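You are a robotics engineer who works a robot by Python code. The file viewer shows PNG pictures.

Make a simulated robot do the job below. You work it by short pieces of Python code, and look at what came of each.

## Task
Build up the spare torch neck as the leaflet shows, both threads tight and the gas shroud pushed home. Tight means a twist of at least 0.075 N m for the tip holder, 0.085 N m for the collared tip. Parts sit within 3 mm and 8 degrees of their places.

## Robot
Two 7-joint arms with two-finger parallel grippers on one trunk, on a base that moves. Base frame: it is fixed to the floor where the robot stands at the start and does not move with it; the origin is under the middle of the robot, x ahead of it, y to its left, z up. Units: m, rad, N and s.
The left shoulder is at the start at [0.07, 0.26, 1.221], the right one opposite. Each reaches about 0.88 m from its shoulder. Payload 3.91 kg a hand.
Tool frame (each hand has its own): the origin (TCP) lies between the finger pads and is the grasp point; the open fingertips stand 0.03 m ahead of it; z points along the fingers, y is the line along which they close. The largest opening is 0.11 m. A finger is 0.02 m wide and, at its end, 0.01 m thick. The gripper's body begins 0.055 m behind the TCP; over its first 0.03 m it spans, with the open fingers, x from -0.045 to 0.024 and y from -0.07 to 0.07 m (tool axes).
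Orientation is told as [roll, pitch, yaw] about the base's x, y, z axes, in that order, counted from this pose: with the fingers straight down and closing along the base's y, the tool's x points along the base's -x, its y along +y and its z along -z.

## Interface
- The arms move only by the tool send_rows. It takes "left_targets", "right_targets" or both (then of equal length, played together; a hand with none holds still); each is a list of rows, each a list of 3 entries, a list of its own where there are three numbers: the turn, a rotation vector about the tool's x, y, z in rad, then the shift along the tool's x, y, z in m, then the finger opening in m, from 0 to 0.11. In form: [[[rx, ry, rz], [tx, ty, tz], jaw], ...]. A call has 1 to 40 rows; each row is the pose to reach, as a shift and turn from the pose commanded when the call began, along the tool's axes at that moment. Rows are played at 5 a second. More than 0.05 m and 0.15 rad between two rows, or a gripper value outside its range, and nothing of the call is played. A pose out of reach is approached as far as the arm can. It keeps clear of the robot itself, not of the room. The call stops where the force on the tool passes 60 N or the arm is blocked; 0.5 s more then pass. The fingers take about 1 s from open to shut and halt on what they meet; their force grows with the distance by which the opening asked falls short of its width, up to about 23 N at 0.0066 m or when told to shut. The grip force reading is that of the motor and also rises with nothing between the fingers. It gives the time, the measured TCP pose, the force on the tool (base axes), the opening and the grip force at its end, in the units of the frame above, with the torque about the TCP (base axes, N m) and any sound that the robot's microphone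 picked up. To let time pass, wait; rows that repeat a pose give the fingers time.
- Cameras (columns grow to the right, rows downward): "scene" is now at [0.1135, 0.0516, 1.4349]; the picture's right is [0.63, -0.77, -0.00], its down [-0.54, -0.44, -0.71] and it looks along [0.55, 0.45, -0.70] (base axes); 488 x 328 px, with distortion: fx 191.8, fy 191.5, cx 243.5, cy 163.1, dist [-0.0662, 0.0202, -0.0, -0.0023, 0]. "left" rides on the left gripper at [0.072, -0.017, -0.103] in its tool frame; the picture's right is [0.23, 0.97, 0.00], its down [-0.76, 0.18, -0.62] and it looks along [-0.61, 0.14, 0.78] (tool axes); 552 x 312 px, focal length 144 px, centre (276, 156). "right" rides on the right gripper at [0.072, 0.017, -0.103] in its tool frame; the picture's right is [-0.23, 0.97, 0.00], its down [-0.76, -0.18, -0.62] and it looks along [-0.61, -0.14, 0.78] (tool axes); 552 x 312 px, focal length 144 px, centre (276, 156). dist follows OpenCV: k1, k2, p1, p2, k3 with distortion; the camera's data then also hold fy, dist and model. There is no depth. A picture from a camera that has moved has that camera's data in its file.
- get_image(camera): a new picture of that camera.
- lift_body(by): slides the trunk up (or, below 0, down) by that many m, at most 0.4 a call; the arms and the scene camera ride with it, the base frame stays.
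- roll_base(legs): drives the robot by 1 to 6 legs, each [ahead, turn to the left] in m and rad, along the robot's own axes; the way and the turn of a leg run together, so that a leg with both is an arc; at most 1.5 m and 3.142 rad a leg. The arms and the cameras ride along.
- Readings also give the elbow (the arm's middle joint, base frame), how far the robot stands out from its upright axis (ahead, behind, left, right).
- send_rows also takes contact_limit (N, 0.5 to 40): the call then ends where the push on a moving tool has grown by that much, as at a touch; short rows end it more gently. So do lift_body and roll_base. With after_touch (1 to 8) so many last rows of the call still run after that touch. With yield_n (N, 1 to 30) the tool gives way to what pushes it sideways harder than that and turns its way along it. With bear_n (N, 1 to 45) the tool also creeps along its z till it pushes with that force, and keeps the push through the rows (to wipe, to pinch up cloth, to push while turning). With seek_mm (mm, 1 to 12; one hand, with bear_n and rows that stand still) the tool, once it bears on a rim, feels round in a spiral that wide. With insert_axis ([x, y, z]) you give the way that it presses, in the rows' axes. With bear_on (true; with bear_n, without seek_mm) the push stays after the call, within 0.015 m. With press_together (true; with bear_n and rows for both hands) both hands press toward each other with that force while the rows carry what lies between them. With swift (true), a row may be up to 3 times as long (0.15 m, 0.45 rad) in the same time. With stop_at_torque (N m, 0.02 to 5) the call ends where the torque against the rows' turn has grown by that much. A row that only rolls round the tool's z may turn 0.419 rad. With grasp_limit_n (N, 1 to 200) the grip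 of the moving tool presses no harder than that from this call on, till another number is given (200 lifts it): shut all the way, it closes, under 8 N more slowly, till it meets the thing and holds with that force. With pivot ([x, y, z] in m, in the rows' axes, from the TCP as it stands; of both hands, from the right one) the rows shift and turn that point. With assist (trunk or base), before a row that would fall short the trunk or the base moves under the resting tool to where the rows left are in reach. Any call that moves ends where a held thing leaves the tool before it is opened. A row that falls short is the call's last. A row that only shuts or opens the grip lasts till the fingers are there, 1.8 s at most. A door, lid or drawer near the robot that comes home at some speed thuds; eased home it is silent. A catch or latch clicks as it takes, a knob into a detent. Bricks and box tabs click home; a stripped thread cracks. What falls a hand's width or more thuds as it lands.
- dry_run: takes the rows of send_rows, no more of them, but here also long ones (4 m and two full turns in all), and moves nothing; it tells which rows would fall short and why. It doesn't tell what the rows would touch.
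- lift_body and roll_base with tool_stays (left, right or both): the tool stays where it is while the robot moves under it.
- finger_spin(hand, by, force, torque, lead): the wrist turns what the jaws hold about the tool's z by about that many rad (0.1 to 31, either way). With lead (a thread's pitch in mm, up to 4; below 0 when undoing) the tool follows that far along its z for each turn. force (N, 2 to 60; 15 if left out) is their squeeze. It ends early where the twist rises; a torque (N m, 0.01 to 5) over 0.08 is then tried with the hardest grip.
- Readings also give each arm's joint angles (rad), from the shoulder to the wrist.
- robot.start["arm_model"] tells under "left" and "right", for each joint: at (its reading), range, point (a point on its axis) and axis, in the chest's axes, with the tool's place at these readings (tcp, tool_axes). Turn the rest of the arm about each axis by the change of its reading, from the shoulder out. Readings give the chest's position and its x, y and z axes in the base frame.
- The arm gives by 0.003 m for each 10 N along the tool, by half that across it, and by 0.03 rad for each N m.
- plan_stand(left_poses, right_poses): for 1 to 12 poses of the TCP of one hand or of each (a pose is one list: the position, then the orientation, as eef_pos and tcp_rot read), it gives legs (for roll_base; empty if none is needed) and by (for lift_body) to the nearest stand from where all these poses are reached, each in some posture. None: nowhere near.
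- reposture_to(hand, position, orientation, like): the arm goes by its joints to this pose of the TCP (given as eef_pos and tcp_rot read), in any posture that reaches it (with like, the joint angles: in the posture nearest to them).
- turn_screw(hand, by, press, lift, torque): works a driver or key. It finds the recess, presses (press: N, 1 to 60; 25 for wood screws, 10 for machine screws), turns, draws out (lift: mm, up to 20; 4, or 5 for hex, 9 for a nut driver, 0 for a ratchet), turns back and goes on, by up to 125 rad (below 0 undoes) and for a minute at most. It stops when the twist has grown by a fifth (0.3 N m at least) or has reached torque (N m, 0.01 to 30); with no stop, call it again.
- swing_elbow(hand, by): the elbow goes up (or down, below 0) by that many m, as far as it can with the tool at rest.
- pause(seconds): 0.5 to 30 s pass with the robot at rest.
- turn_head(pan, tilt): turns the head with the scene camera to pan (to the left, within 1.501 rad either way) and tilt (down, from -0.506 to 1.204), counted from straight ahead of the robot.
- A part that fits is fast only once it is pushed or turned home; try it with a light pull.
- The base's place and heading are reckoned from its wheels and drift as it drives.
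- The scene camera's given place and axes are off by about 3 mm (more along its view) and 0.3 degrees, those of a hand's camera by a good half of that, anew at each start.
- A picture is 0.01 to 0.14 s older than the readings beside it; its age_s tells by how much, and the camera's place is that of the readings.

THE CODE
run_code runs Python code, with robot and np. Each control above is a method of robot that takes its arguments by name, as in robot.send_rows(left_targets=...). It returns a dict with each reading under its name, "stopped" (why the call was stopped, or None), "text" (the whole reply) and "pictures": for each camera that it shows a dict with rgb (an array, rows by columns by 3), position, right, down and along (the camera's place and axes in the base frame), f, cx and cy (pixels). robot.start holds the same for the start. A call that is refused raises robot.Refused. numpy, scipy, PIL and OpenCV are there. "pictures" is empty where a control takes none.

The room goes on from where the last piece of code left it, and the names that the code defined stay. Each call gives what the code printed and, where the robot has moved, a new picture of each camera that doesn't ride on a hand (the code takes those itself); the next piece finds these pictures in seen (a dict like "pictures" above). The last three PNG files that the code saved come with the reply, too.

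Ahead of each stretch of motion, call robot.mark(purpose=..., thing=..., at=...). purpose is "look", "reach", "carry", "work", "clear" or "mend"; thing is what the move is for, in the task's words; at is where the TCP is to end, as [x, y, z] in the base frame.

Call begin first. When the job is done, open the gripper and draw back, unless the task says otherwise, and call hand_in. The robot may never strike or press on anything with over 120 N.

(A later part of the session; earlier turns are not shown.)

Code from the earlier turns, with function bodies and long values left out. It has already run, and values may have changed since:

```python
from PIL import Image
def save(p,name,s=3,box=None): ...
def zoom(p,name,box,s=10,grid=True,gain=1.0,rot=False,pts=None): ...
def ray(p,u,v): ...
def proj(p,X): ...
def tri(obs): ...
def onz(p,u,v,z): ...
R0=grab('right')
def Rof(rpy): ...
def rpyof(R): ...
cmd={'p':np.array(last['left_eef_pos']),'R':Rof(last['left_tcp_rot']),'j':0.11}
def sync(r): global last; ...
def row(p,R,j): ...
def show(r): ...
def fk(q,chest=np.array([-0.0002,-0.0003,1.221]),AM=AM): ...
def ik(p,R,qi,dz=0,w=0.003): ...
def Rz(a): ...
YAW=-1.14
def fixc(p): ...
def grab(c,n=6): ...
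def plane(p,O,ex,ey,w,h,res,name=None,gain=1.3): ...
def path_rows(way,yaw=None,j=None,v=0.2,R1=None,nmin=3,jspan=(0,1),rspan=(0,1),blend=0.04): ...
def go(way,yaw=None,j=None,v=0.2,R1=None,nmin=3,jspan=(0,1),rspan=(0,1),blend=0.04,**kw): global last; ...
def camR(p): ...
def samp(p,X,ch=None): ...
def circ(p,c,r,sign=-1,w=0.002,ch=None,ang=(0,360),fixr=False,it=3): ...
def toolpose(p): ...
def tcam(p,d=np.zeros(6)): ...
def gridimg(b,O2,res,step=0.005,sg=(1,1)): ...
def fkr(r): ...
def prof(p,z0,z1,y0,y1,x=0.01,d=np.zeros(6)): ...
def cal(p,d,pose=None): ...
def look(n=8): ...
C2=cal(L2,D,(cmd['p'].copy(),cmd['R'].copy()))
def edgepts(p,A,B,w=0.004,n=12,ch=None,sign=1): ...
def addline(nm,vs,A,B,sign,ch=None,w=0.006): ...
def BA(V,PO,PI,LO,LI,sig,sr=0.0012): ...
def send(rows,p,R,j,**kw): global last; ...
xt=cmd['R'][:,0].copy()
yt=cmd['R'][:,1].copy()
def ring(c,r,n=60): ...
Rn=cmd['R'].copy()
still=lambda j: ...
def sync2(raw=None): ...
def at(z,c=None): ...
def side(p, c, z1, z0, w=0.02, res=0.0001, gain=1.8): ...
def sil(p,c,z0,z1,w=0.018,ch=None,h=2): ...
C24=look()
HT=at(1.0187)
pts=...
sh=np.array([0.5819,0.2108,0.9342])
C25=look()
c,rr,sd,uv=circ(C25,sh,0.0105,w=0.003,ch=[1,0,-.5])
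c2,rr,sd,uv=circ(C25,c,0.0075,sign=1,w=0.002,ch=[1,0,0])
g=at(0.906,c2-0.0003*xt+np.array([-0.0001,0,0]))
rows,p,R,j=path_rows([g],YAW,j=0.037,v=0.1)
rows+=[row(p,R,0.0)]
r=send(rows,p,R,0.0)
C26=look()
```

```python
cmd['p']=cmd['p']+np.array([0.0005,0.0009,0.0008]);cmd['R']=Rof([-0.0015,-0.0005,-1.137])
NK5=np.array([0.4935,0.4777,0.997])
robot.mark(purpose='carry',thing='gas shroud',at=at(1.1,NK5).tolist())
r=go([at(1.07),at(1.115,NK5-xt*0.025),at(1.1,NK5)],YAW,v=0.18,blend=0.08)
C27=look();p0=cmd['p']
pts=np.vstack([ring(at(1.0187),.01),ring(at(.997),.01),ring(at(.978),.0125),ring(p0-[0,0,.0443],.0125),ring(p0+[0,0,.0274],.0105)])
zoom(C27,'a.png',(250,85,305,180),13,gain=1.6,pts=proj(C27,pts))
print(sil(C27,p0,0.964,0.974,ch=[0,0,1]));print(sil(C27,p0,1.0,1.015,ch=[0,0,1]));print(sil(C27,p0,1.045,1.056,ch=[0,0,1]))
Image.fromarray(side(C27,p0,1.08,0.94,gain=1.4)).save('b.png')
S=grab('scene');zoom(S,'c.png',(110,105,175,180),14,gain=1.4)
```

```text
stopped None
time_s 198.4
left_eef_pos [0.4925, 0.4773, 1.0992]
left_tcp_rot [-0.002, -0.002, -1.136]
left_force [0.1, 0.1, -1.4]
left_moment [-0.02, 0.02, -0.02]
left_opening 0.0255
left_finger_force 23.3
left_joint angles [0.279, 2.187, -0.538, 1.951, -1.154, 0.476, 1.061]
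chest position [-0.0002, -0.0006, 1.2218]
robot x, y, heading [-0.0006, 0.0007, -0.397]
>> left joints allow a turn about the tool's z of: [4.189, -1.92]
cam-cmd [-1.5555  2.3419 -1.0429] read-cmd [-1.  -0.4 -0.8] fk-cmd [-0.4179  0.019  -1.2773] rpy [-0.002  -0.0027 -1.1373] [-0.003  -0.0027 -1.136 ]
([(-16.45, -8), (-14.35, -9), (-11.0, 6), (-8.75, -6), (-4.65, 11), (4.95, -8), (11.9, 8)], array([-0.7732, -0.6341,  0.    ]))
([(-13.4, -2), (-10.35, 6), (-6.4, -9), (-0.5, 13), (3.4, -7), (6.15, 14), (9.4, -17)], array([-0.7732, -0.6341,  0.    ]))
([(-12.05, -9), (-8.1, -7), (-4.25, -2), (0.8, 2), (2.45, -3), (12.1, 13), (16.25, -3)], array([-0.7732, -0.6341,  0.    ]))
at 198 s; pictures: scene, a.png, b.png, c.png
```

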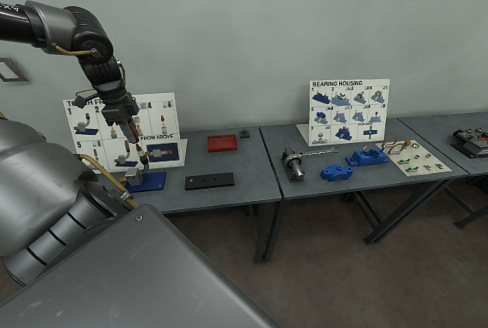

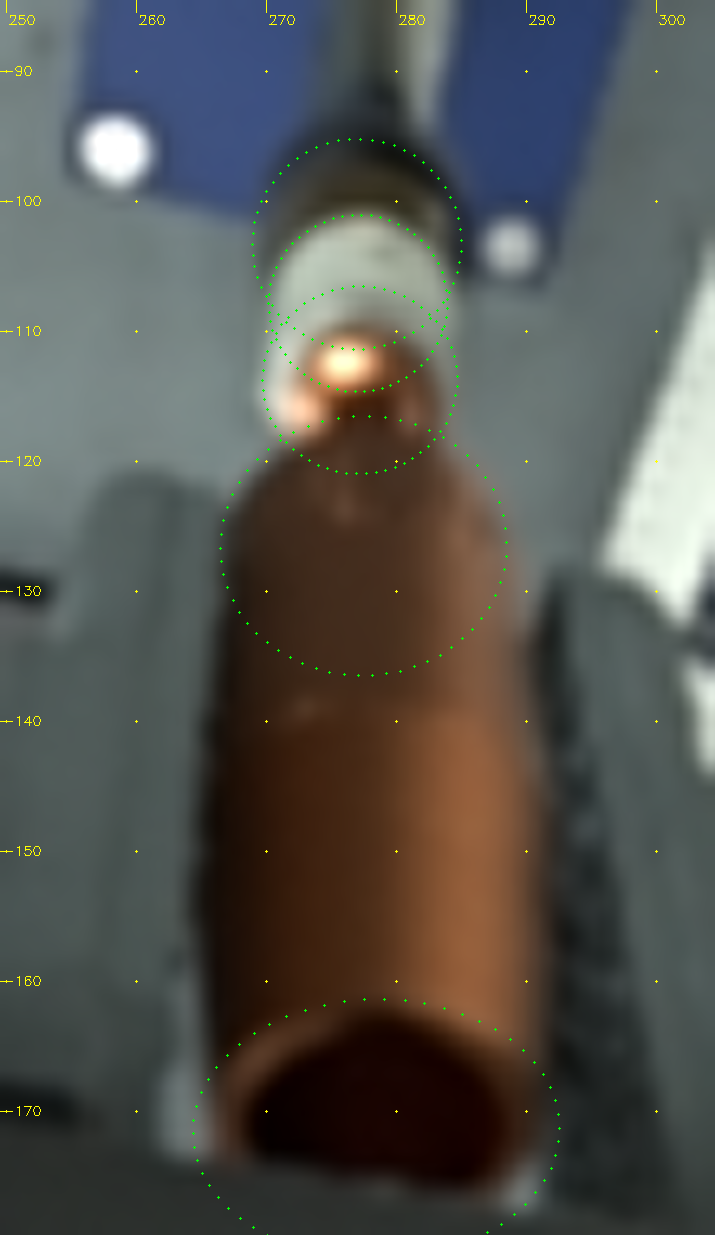

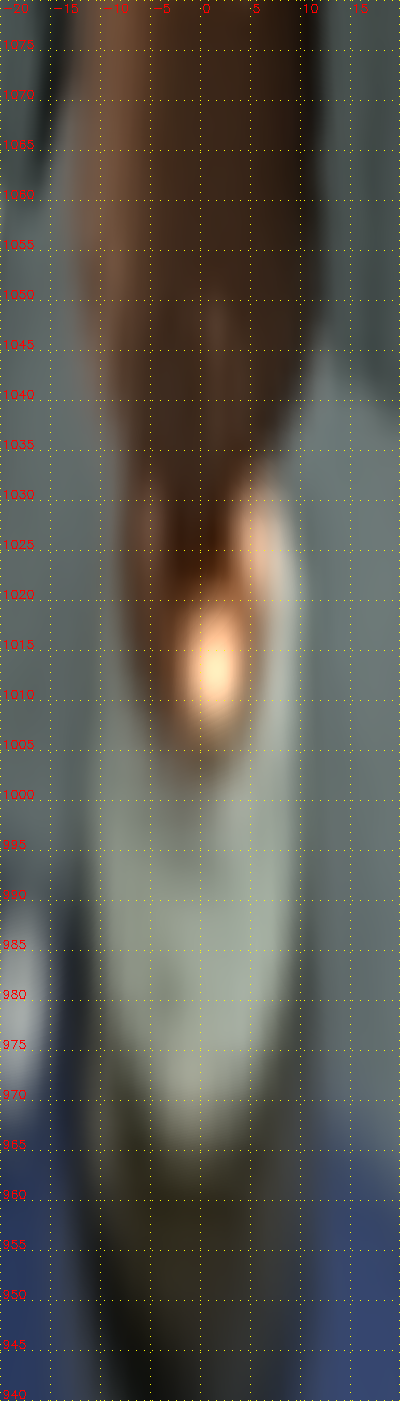

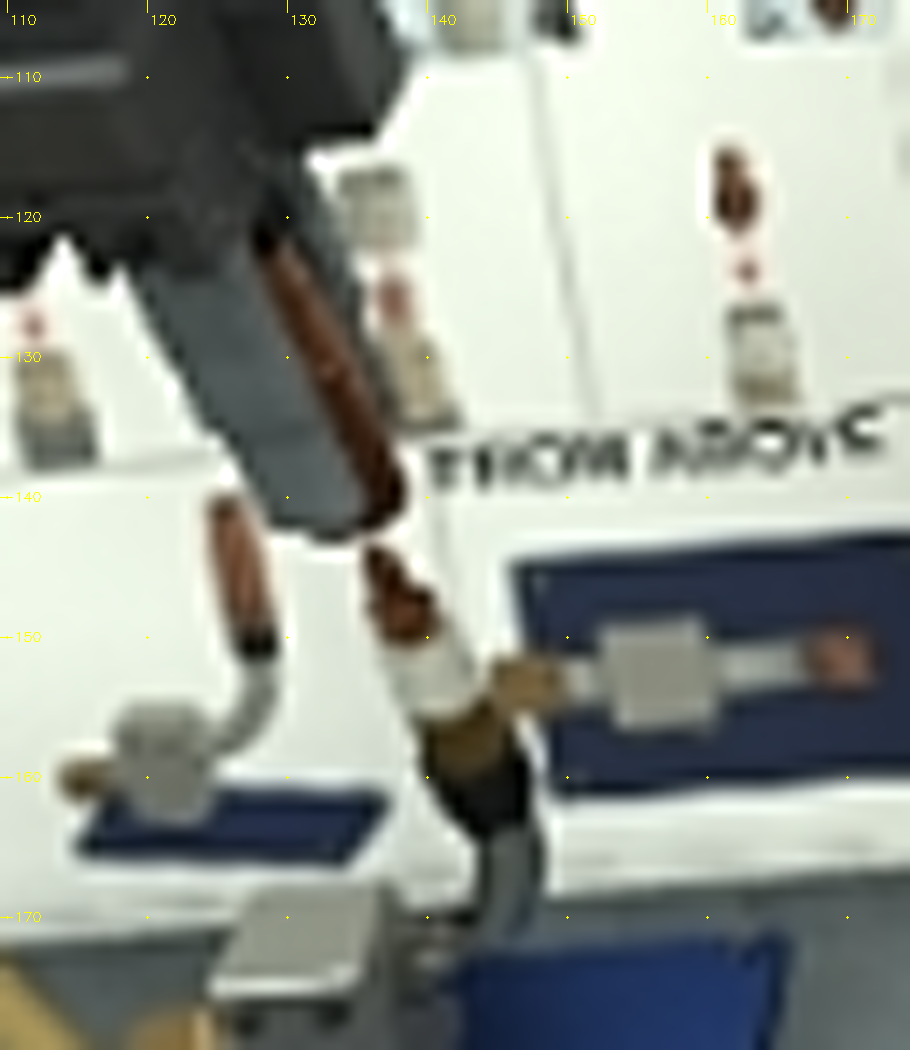

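```python
NK6=NK5+0.0003*yt
robot.mark(purpose='carry',thing='gas shroud',at=at(1.03,NK6).tolist())
zs=[1.096,1.091,1.086,1.081,1.076,1.071,1.067,1.0645,1.0625,1.0605,1.058,1.054,1.050,1.046,1.043,1.041,1.039]+list(np.arange(1.037,1.018,-0.002))
rows=[row(at(z,NK6),Rn,0) for z in zs]
r=send(rows,at(zs[-1],NK6),Rn,0,contact_limit=4)
cmd['p']=at(cmd['p'][2],NK6);cmd['R']=Rn
def shview(nm='a.png'):
    C=look();p0=cmd['p']
    pts=np.vstack([ring(at(.997),.01),ring(at(.978),.0125),ring(p0-[0,0,.0443],.0125),ring(p0+[0,0,.0274],.0105)])
    zoom(C,nm,(250,95,305,180),14,gain=1.8,pts=proj(C,pts))
    print(sil(C,p0,0.966,0.976,ch=[0,0,1]));print(sil(C,p0,p0[2]-0.055,p0[2]-0.044,ch=[0,0,1]))
    S=grab('scene');zoom(S,'c.png',(110,105,175,180),14,gain=1.4)
    return C,S
C28,S28=shview()
```

```text
stopped stopped in row 27 (left hand): the force on the tool changed by as much as was asked; the commanded pose now lies on the row's line, as far along as the tool got
time_s 204.2
left_eef_pos [0.4914, 0.4776, 1.0223]
left_tcp_rot [0.002, -0.004, -1.145]
left_force [-1.6, 0.0, -0.8]
left_moment [0.02, 0.03, 0.01]
left_opening 0.0255
left_finger_force 23.2
left_joint angles [0.29, 2.053, -0.654, 1.983, -1.084, 0.295, 1.084]
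chest position [-0.0002, -0.0002, 1.2218]
robot x, y, heading [-0.0007, 0.0007, -0.397]
>> left joints allow a turn about the tool's z of: [4.189, -1.92]
>> heard: snap
>> stopped in row 27 (left hand): the force on the tool changed by as much as was asked; the commanded pose now lies on the row's line, as far along as the tool got
cam-cmd [-1.2799  2.6084  1.3527] read-cmd [-2.3726 -0.2253  0.    ] fk-cmd [-0.7595  0.1962  0.7236] rpy [ 0.0019 -0.0031 -1.1448] [ 0.0027 -0.0042 -1.1449]
([(-11.75, -11), (-8.5, -7), (-6.05, -3), (9.6, 2), (12.5, 13), (16.25, -4)], array([-0.7732, -0.6341,  0.    ]))
([(-11.7, -11), (-8.4, -6), (-6.1, -3), (9.55, 2), (12.45, 13), (16.25, -3)], array([-0.7732, -0.6341,  0.    ]))
at 204 s; pictures: scene, a.png, c.png
```

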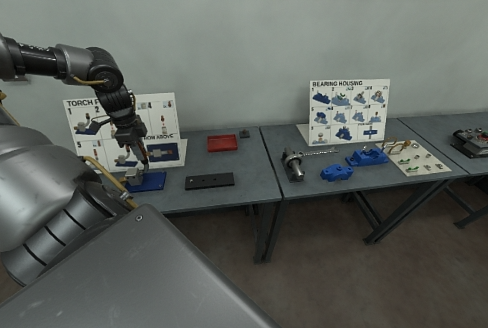

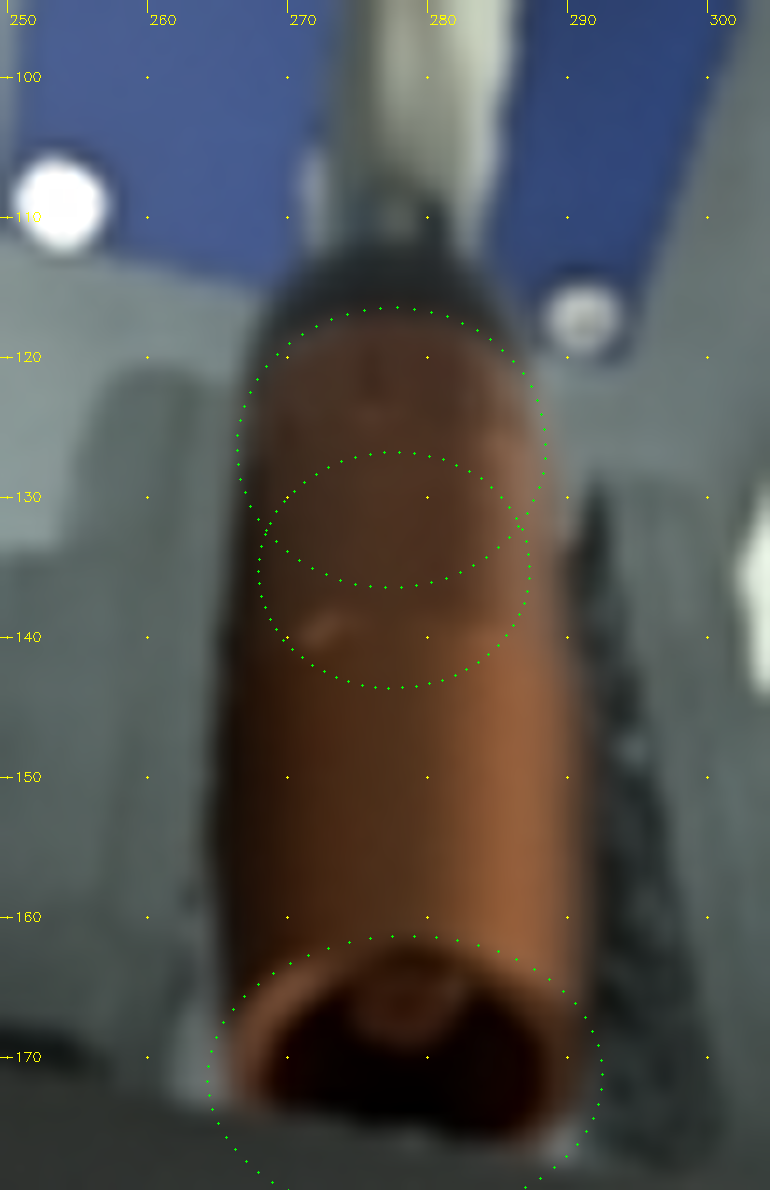

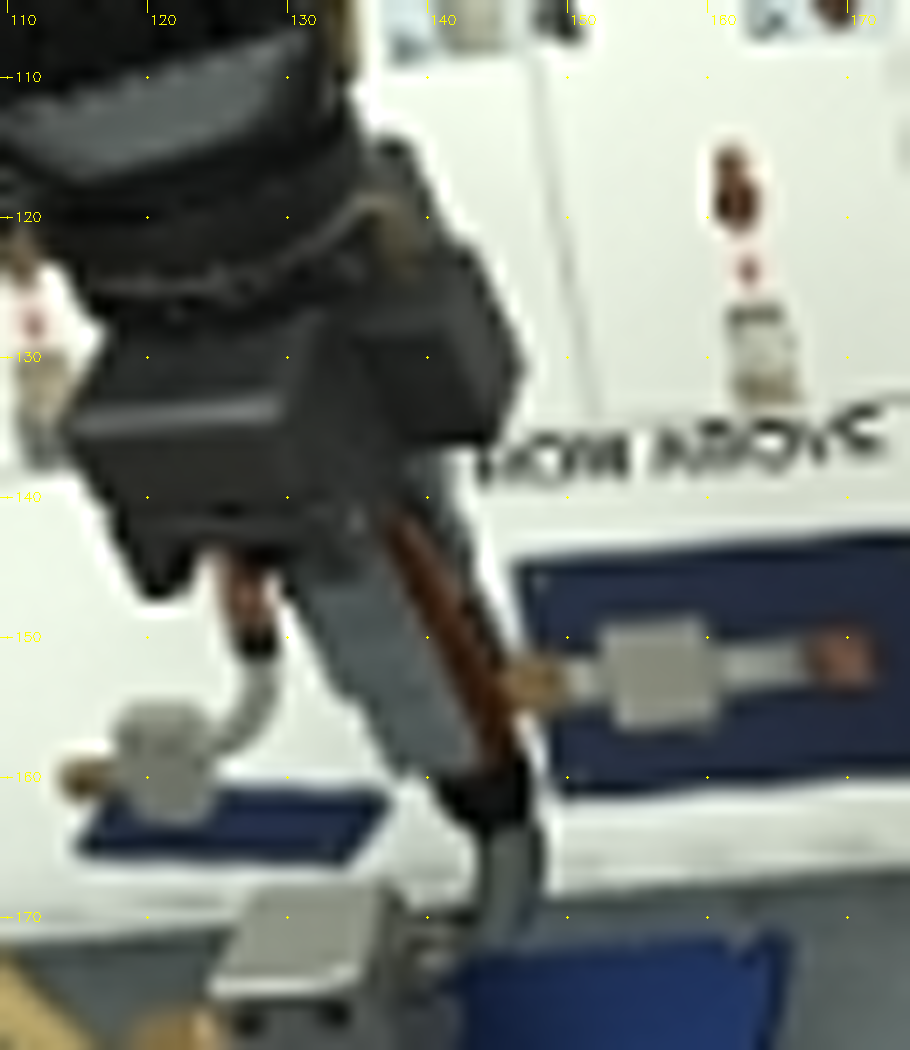

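```python
robot.mark(purpose='work',thing='gas shroud',at=at(1.0215,NK6).tolist())
r=robot.send_rows(left_targets=[still(0)]*7,bear_n=15);sync(r);show(r)
cmd['p']=at(cmd['p'][2],NK6);cmd['R']=Rn
C29,S29=shview()
```

```text
stopped None
time_s 205.8
left_eef_pos [0.4914, 0.4776, 1.0223]
left_tcp_rot [0.004, -0.004, -1.145]
left_force [-1.6, 1.1, 14.7]
left_moment [-0.08, 0.22, -0.02]
left_opening 0.0255
left_finger_force 23.0
left_joint angles [0.286, 2.047, -0.653, 1.976, -1.084, 0.293, 1.08]
chest position [-0.0027, -0.0013, 1.2218]
robot x, y, heading [-0.0007, 0.0007, -0.397]
>> left_mean force: [-2.12, 2.21, 12.22]
>> right_mean force: [-0.28, 0.22, -0.25]
>> left joints allow a turn about the tool's z of: [4.189, -1.92]
cam-cmd [-1.2985  2.529   1.3641] read-cmd [-2.3726 -0.2253  0.    ] fk-cmd [-1.5906 -0.0977 -0.158 ] rpy [ 0.0036 -0.0028 -1.1442] [ 0.0037 -0.0046 -1.1451]
([(-12.0, -11), (-8.55, -6), (-6.05, -3), (12.55, 13), (16.2, -3)], array([-0.7732, -0.6341,  0.    ]))
([(-12.05, -10), (-8.4, -6), (-6.15, -3), (12.55, 13), (16.2, -3)], array([-0.7732, -0.6341,  0.    ]))
at 206 s; pictures: scene, a.png, c.png
```

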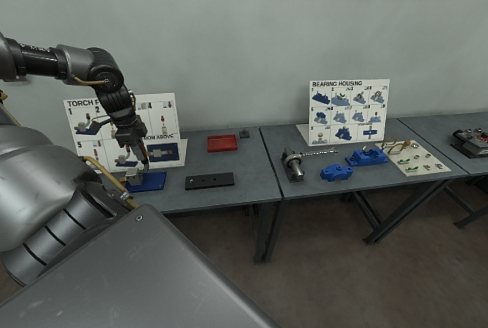

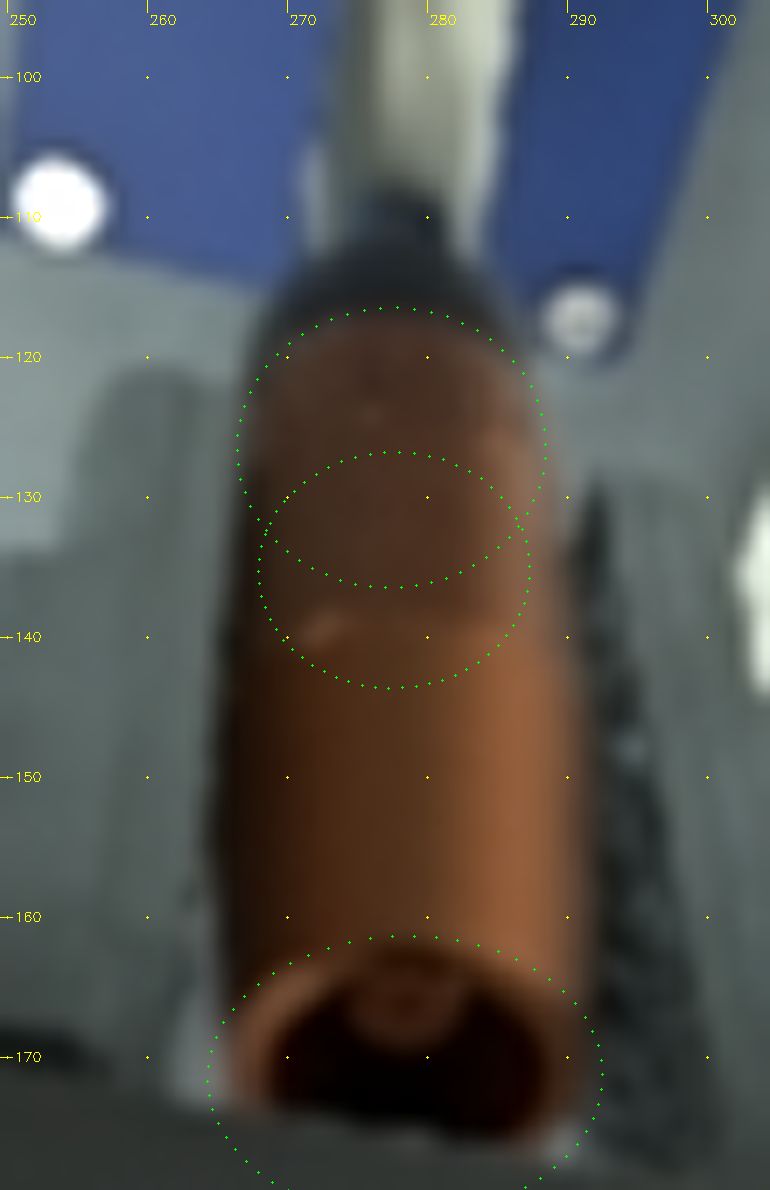

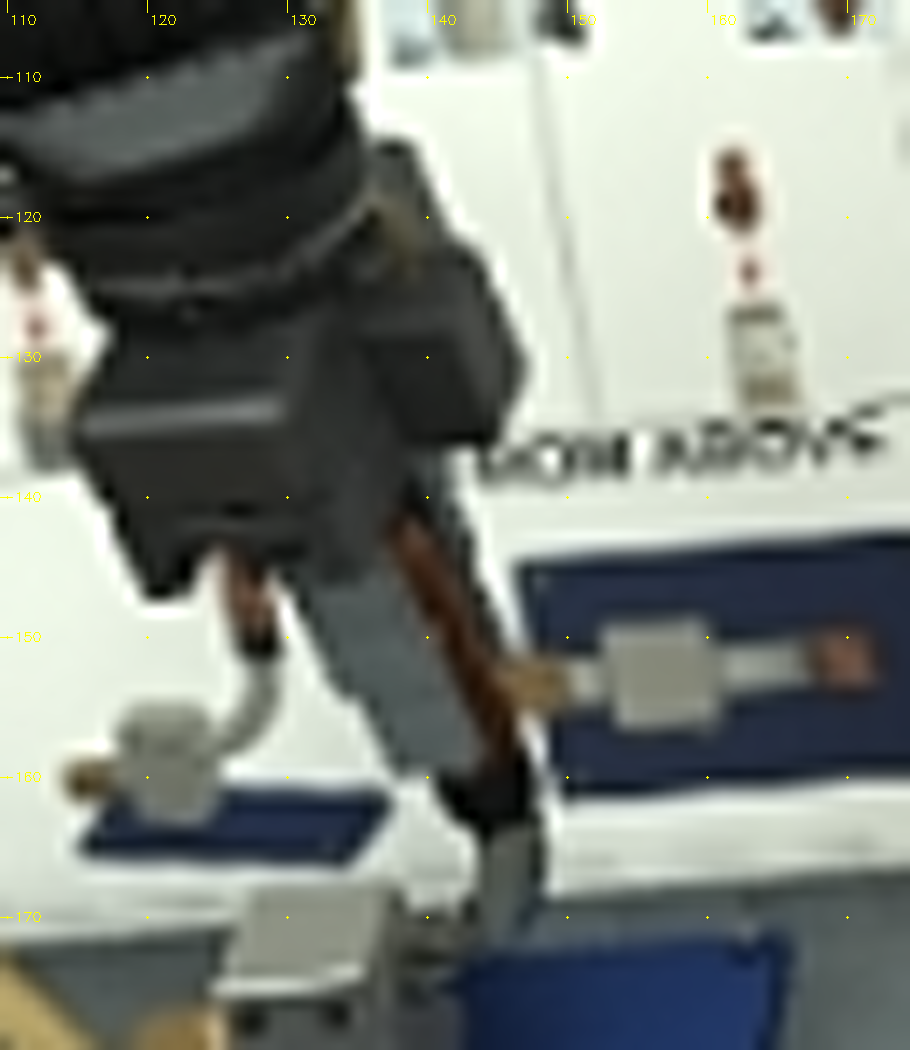

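```python
r=robot.pause(seconds=0.5);last=r;show(r)
```

```text
stopped None
time_s 206.3
left_eef_pos [0.4914, 0.4776, 1.0223]
left_tcp_rot [0.004, -0.004, -1.143]
left_force [-1.1, 2.1, 15.5]
left_moment [-0.03, 0.2, 0.01]
left_opening 0.0255
left_finger_force 23.4
left_joint angles [0.286, 2.047, -0.654, 1.976, -1.084, 0.293, 1.08]
chest position [-0.0027, -0.0014, 1.2218]
robot x, y, heading [-0.0006, 0.0007, -0.397]
>> left_mean force: [-1.97, 1.91, 15.09]
>> right_mean force: [-0.08, -0.36, 0.51]
at 206 s; pictures: scene
```

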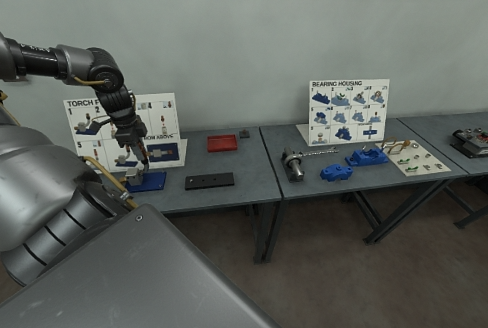

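```python
robot.mark(purpose='work',thing='gas shroud',at=at(1.0235,NK6).tolist())
def up(d,n):
    global last
    rows=[[[0,0,0],[0,0,-d*k/n],0] for k in range(1,n+1)]
    r=robot.send_rows(left_targets=rows);last=r
    print(d,r['left_force'],r['left_eef_pos'],r['stopped'],[l for l in r['text'].split('\n') if 'heard' in l]);return r['left_force'][2]
f=up(0.0016,1)
if f>3:
    f=up(min(0.0055,(f+4.0)*0.00033),3)
r=robot.pause(seconds=0.5);last=r;show(r)
```

```text
0.0016 [-2.7, 0.8, 13.0] [0.4914, 0.4776, 1.0223] None []
0.0055 [-2.8, -0.3, -0.8] [0.4915, 0.4776, 1.0223] None []
stopped None
time_s 207.9
left_eef_pos [0.4915, 0.4776, 1.0223]
left_tcp_rot [0.004, -0.004, -1.145]
left_force [-2.3, 0.2, -1.1]
left_moment [0.01, 0.06, 0.03]
left_opening 0.0255
left_finger_force 23.0
left_joint angles [0.29, 2.051, -0.656, 1.981, -1.084, 0.293, 1.082]
chest position [0.0014, 0.0014, 1.2219]
robot x, y, heading [-0.0007, 0.0007, -0.397]
>> left_mean force: [-3.19, -0.97, -0.77]
>> right_mean force: [0.39, 0.17, -0.11]
at 208 s; pictures: scene
```

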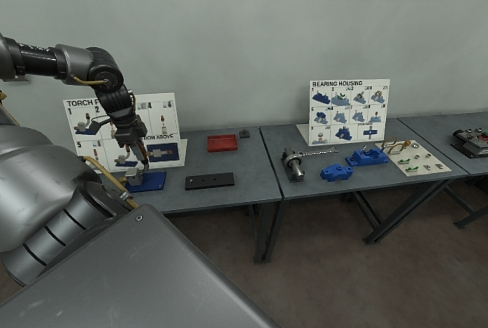

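```python
f=up(0.0016,2)
r=robot.pause(seconds=0.5);last=r;show(r)
C30,S30=shview()
```

```text
0.0016 [-2.5, -1.6, -5.1] [0.4914, 0.4776, 1.0223] None []
stopped None
time_s 208.9
left_eef_pos [0.4914, 0.4776, 1.0223]
left_tcp_rot [0.004, -0.004, -1.145]
left_force [-2.2, -2.0, -5.1]
left_moment [0.0, 0.02, 0.0]
left_opening 0.0255
left_finger_force 23.4
left_joint angles [0.293, 2.053, -0.656, 1.984, -1.084, 0.293, 1.084]
chest position [0.0001, 0.0002, 1.2221]
robot x, y, heading [-0.0006, 0.0007, -0.397]
>> left_mean force: [-1.86, -1.59, -5.57]
>> right_mean force: [0.07, 0.03, -0.06]
cam-cmd [-1.2903  2.5995  1.3973] read-cmd [-2.3726 -0.2253  0.    ] fk-cmd [-0.5     0.7208  0.8074] rpy [ 0.0027 -0.0035 -1.1449] [ 0.0041 -0.0044 -1.145 ]
([(-11.75, -12), (-8.5, -6), (12.55, 13), (16.15, -3)], array([-0.7732, -0.6341,  0.    ]))
([(-11.7, -11), (-8.4, -6), (12.55, 13), (16.2, -3)], array([-0.7732, -0.6341,  0.    ]))
at 209 s; pictures: scene, a.png, c.png
```

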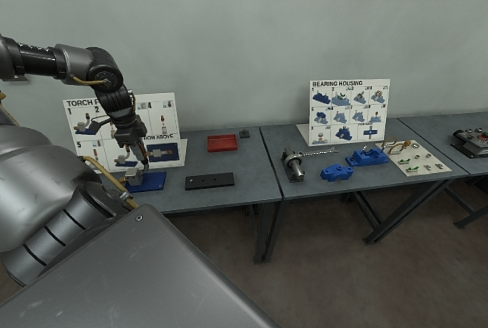

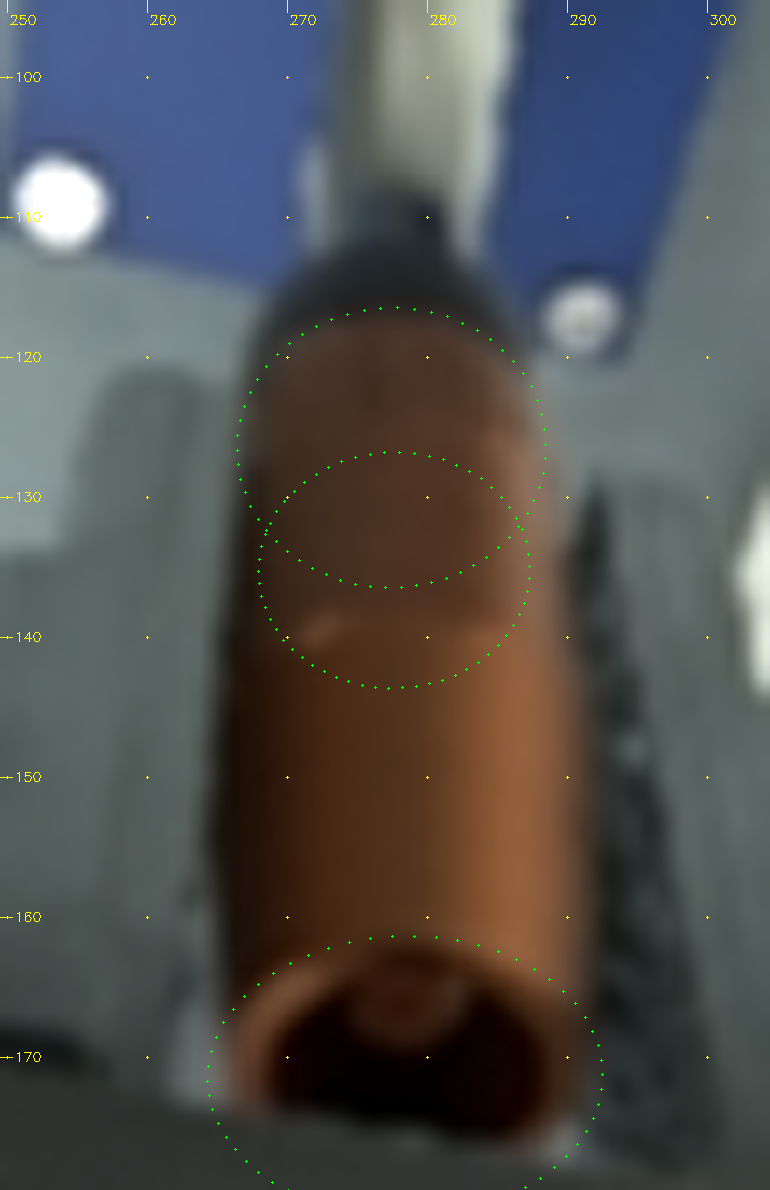

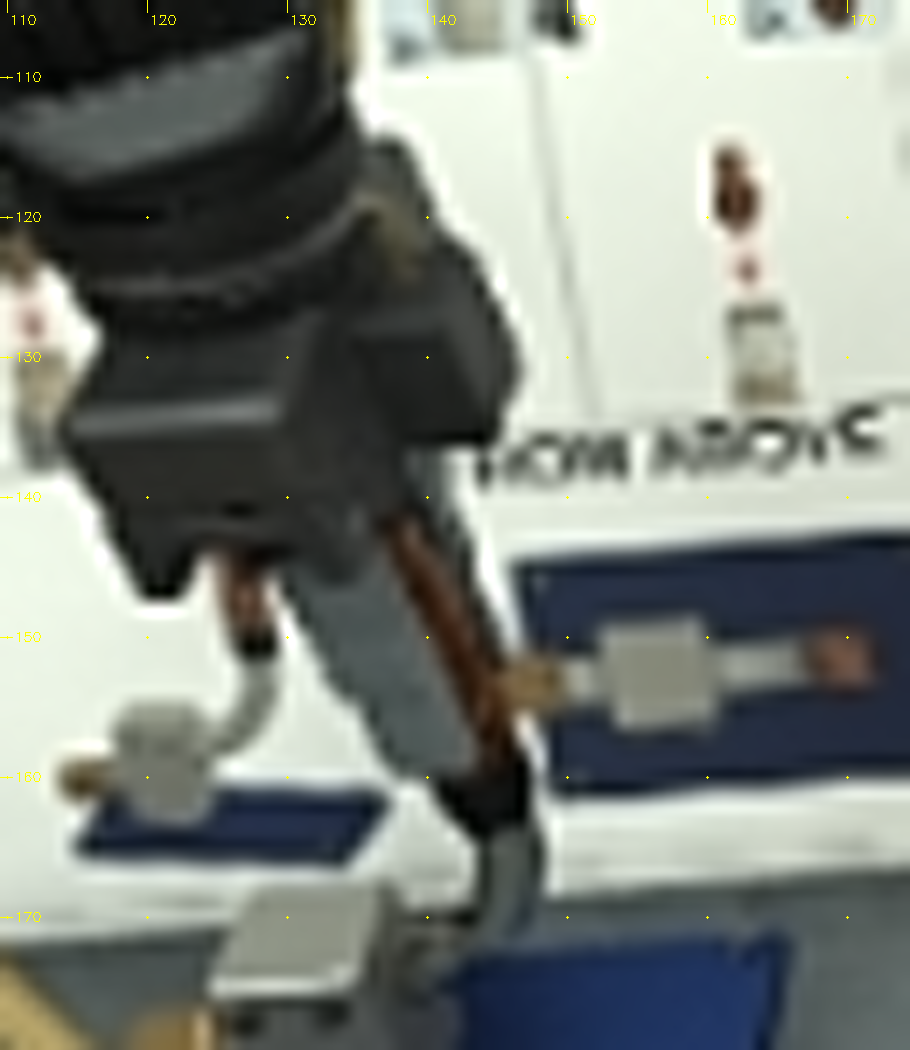

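```python
cmd['p']=at(1.024,NK6);cmd['R']=Rn
end=at(1.19,NK6-xt*0.09-yt*0.04)
robot.mark(purpose='clear',thing='gas shroud',at=end.tolist())
p=at(1.0228,NK6)
r=send([row(p,Rn,0.05)],p,Rn,0.05)
assert r['left_opening']>0.04
r=go([at(1.15),end],j=0.08,v=0.17,blend=0.05)
C31=look()
zoom(C31,'a.png',(0,0,552,312),2.5,grid=False,gain=1.3)
u,v=proj(C31,at(1.0,NK6))[0].astype(int)
zoom(C31,'b.png',(u-35,max(v-35,0),u+35,v+35),14,gain=1.6)
S31=grab('scene');zoom(S31,'c.png',(100,110,260,205),9,gain=1.4,grid=False)
```

```text
stopped None
time_s 209.9
left_eef_pos [0.4944, 0.4769, 1.0232]
left_tcp_rot [0.004, -0.004, -1.145]
left_force [-0.6, -0.1, 0.0]
left_moment [0.01, 0.03, 0.02]
left_opening 0.0498
left_finger_force 0.0
left_joint angles [0.288, 2.051, -0.649, 1.981, -1.087, 0.295, 1.084]
chest position [-0.0004, -0.0001, 1.2222]
robot x, y, heading [-0.0006, 0.0007, -0.397]
>> left joints allow a turn about the tool's z of: [4.189, -1.92]
stopped None
time_s 212.3
left_eef_pos [0.4953, 0.3803, 1.1908]
left_tcp_rot [0.004, -0.006, -1.143]
left_force [-0.5, -0.4, 0.3]
left_moment [-0.02, 0.0, 0.03]
left_opening 0.0798
left_finger_force 0.0
left_joint angles [0.169, 2.34, -0.152, 2.061, -1.206, 0.682, 1.319]
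chest position [-0.0001, -0.0, 1.2221]
robot x, y, heading [-0.0006, 0.0007, -0.397]
>> left joints allow a turn about the tool's z of: [4.363, -1.571]
cam-cmd [-0.0566  1.9034  0.1476] read-cmd [0.2892 0.9555 0.8   ] fk-cmd [-0.5344  1.2439  0.1223] rpy [ 0.0033 -0.0041 -1.1416] [ 0.0043 -0.0051 -1.1441]
at 212 s; pictures: scene, a.png, b.png, c.png
```

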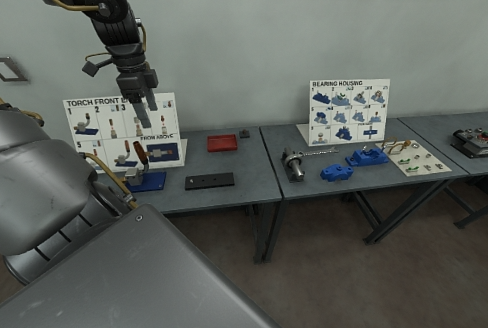

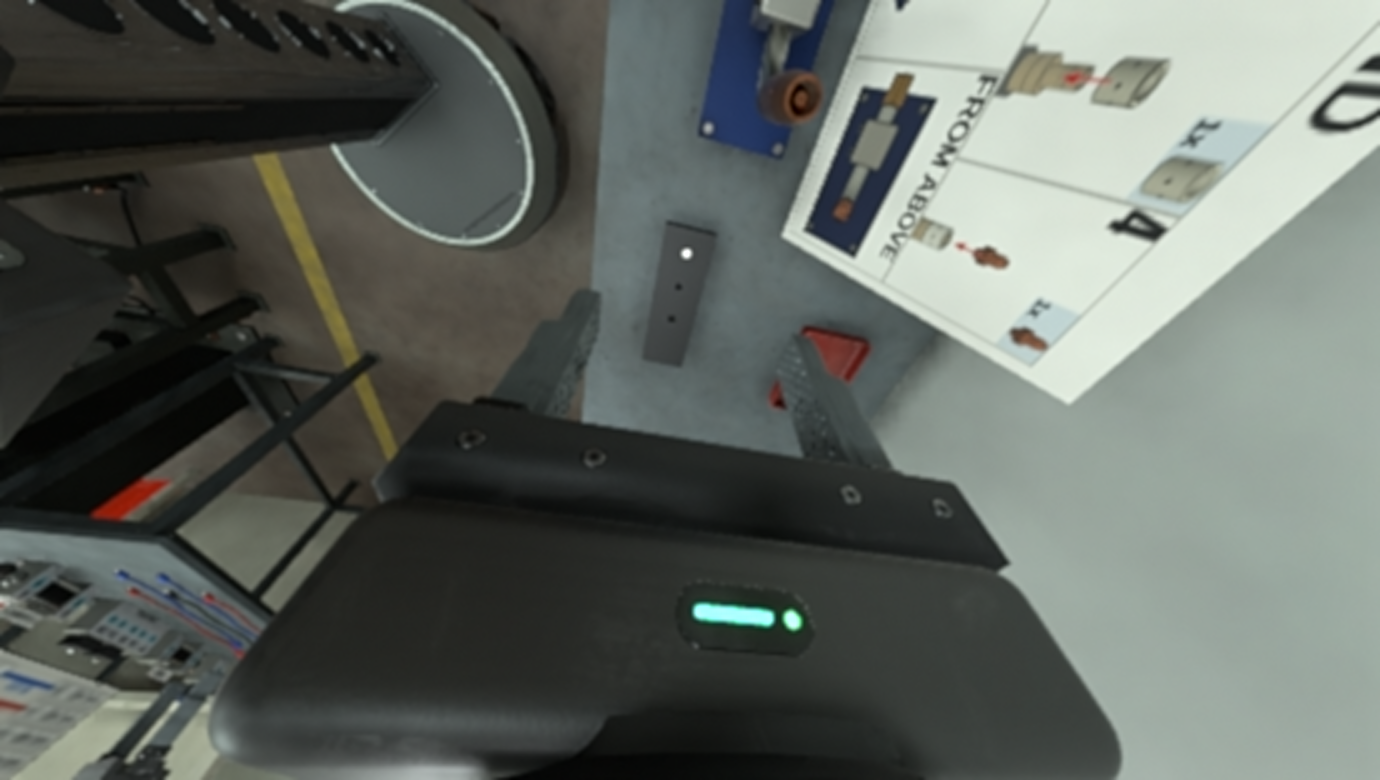

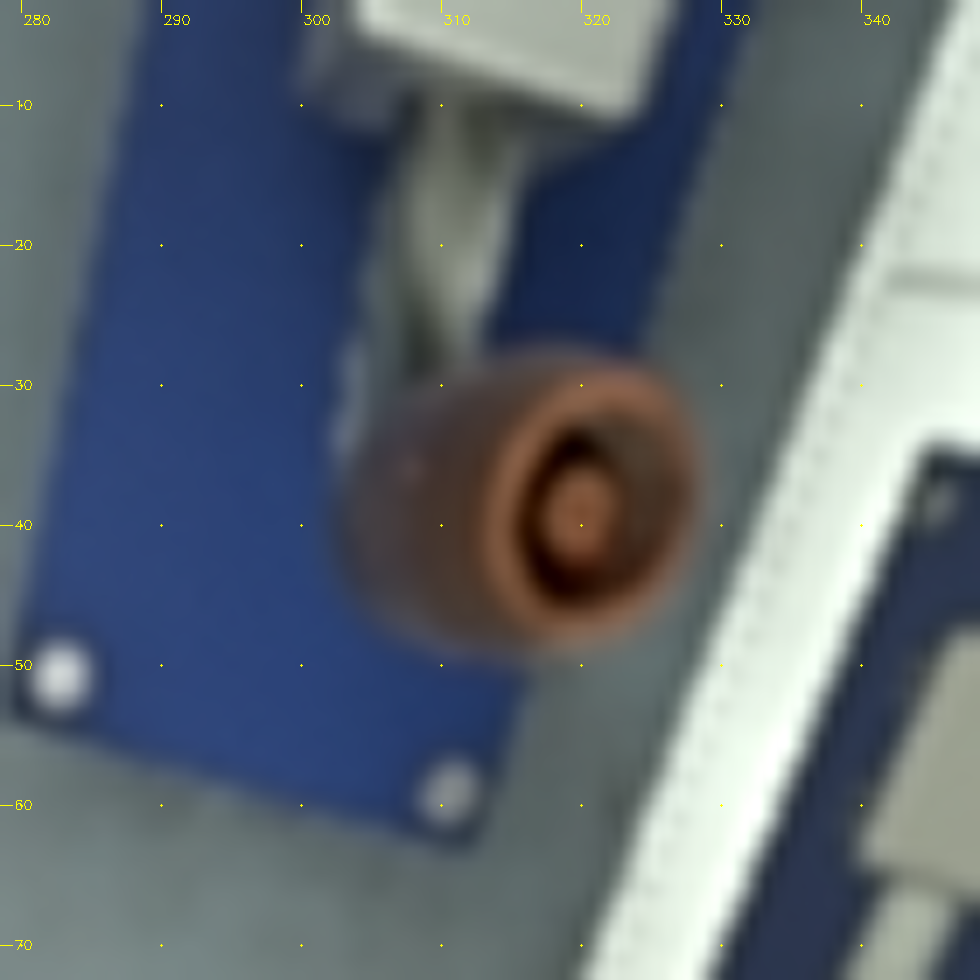

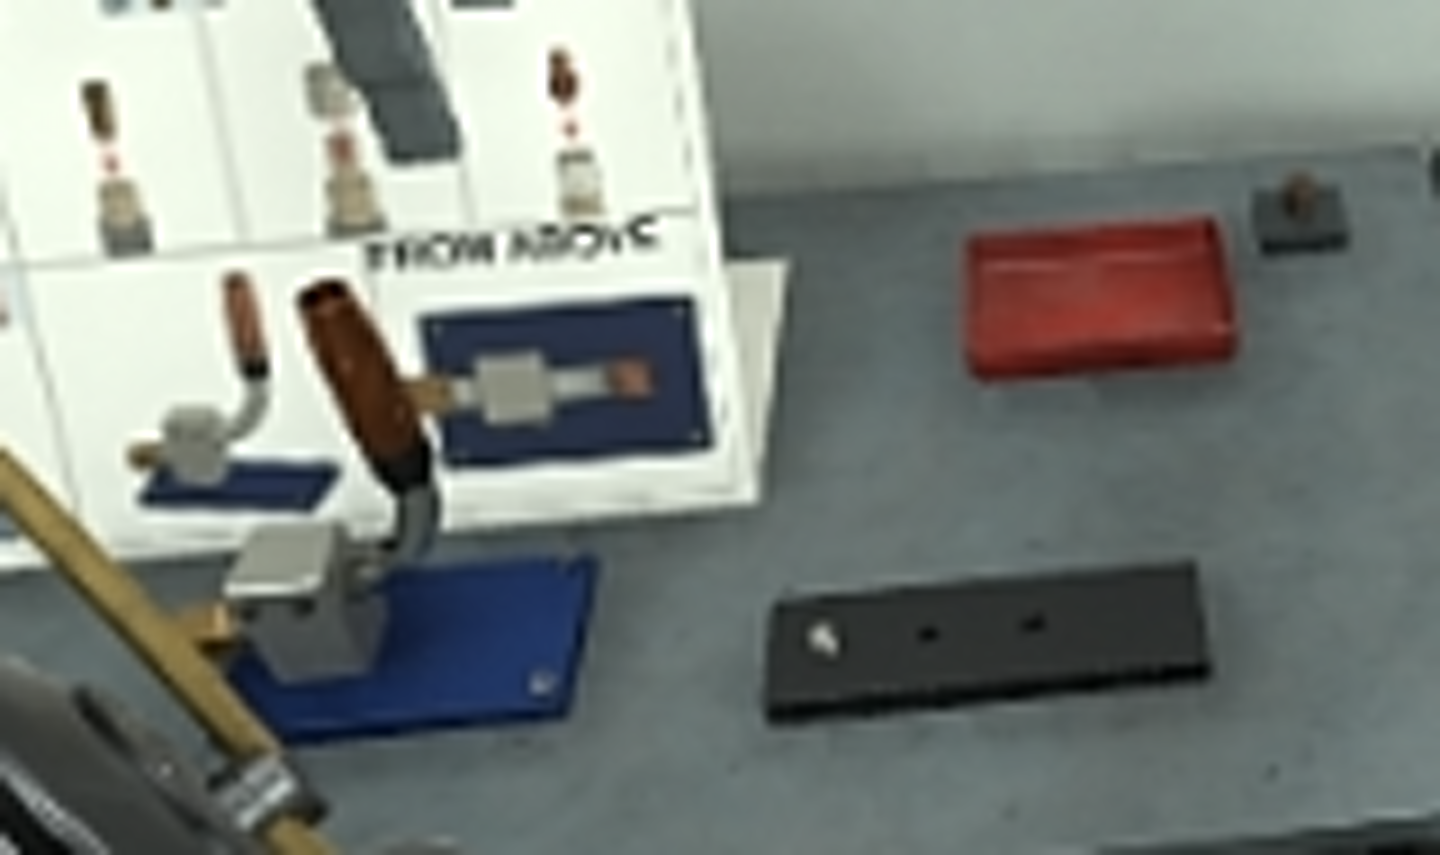

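Request:
hand_in()

```text
Handed in.
```

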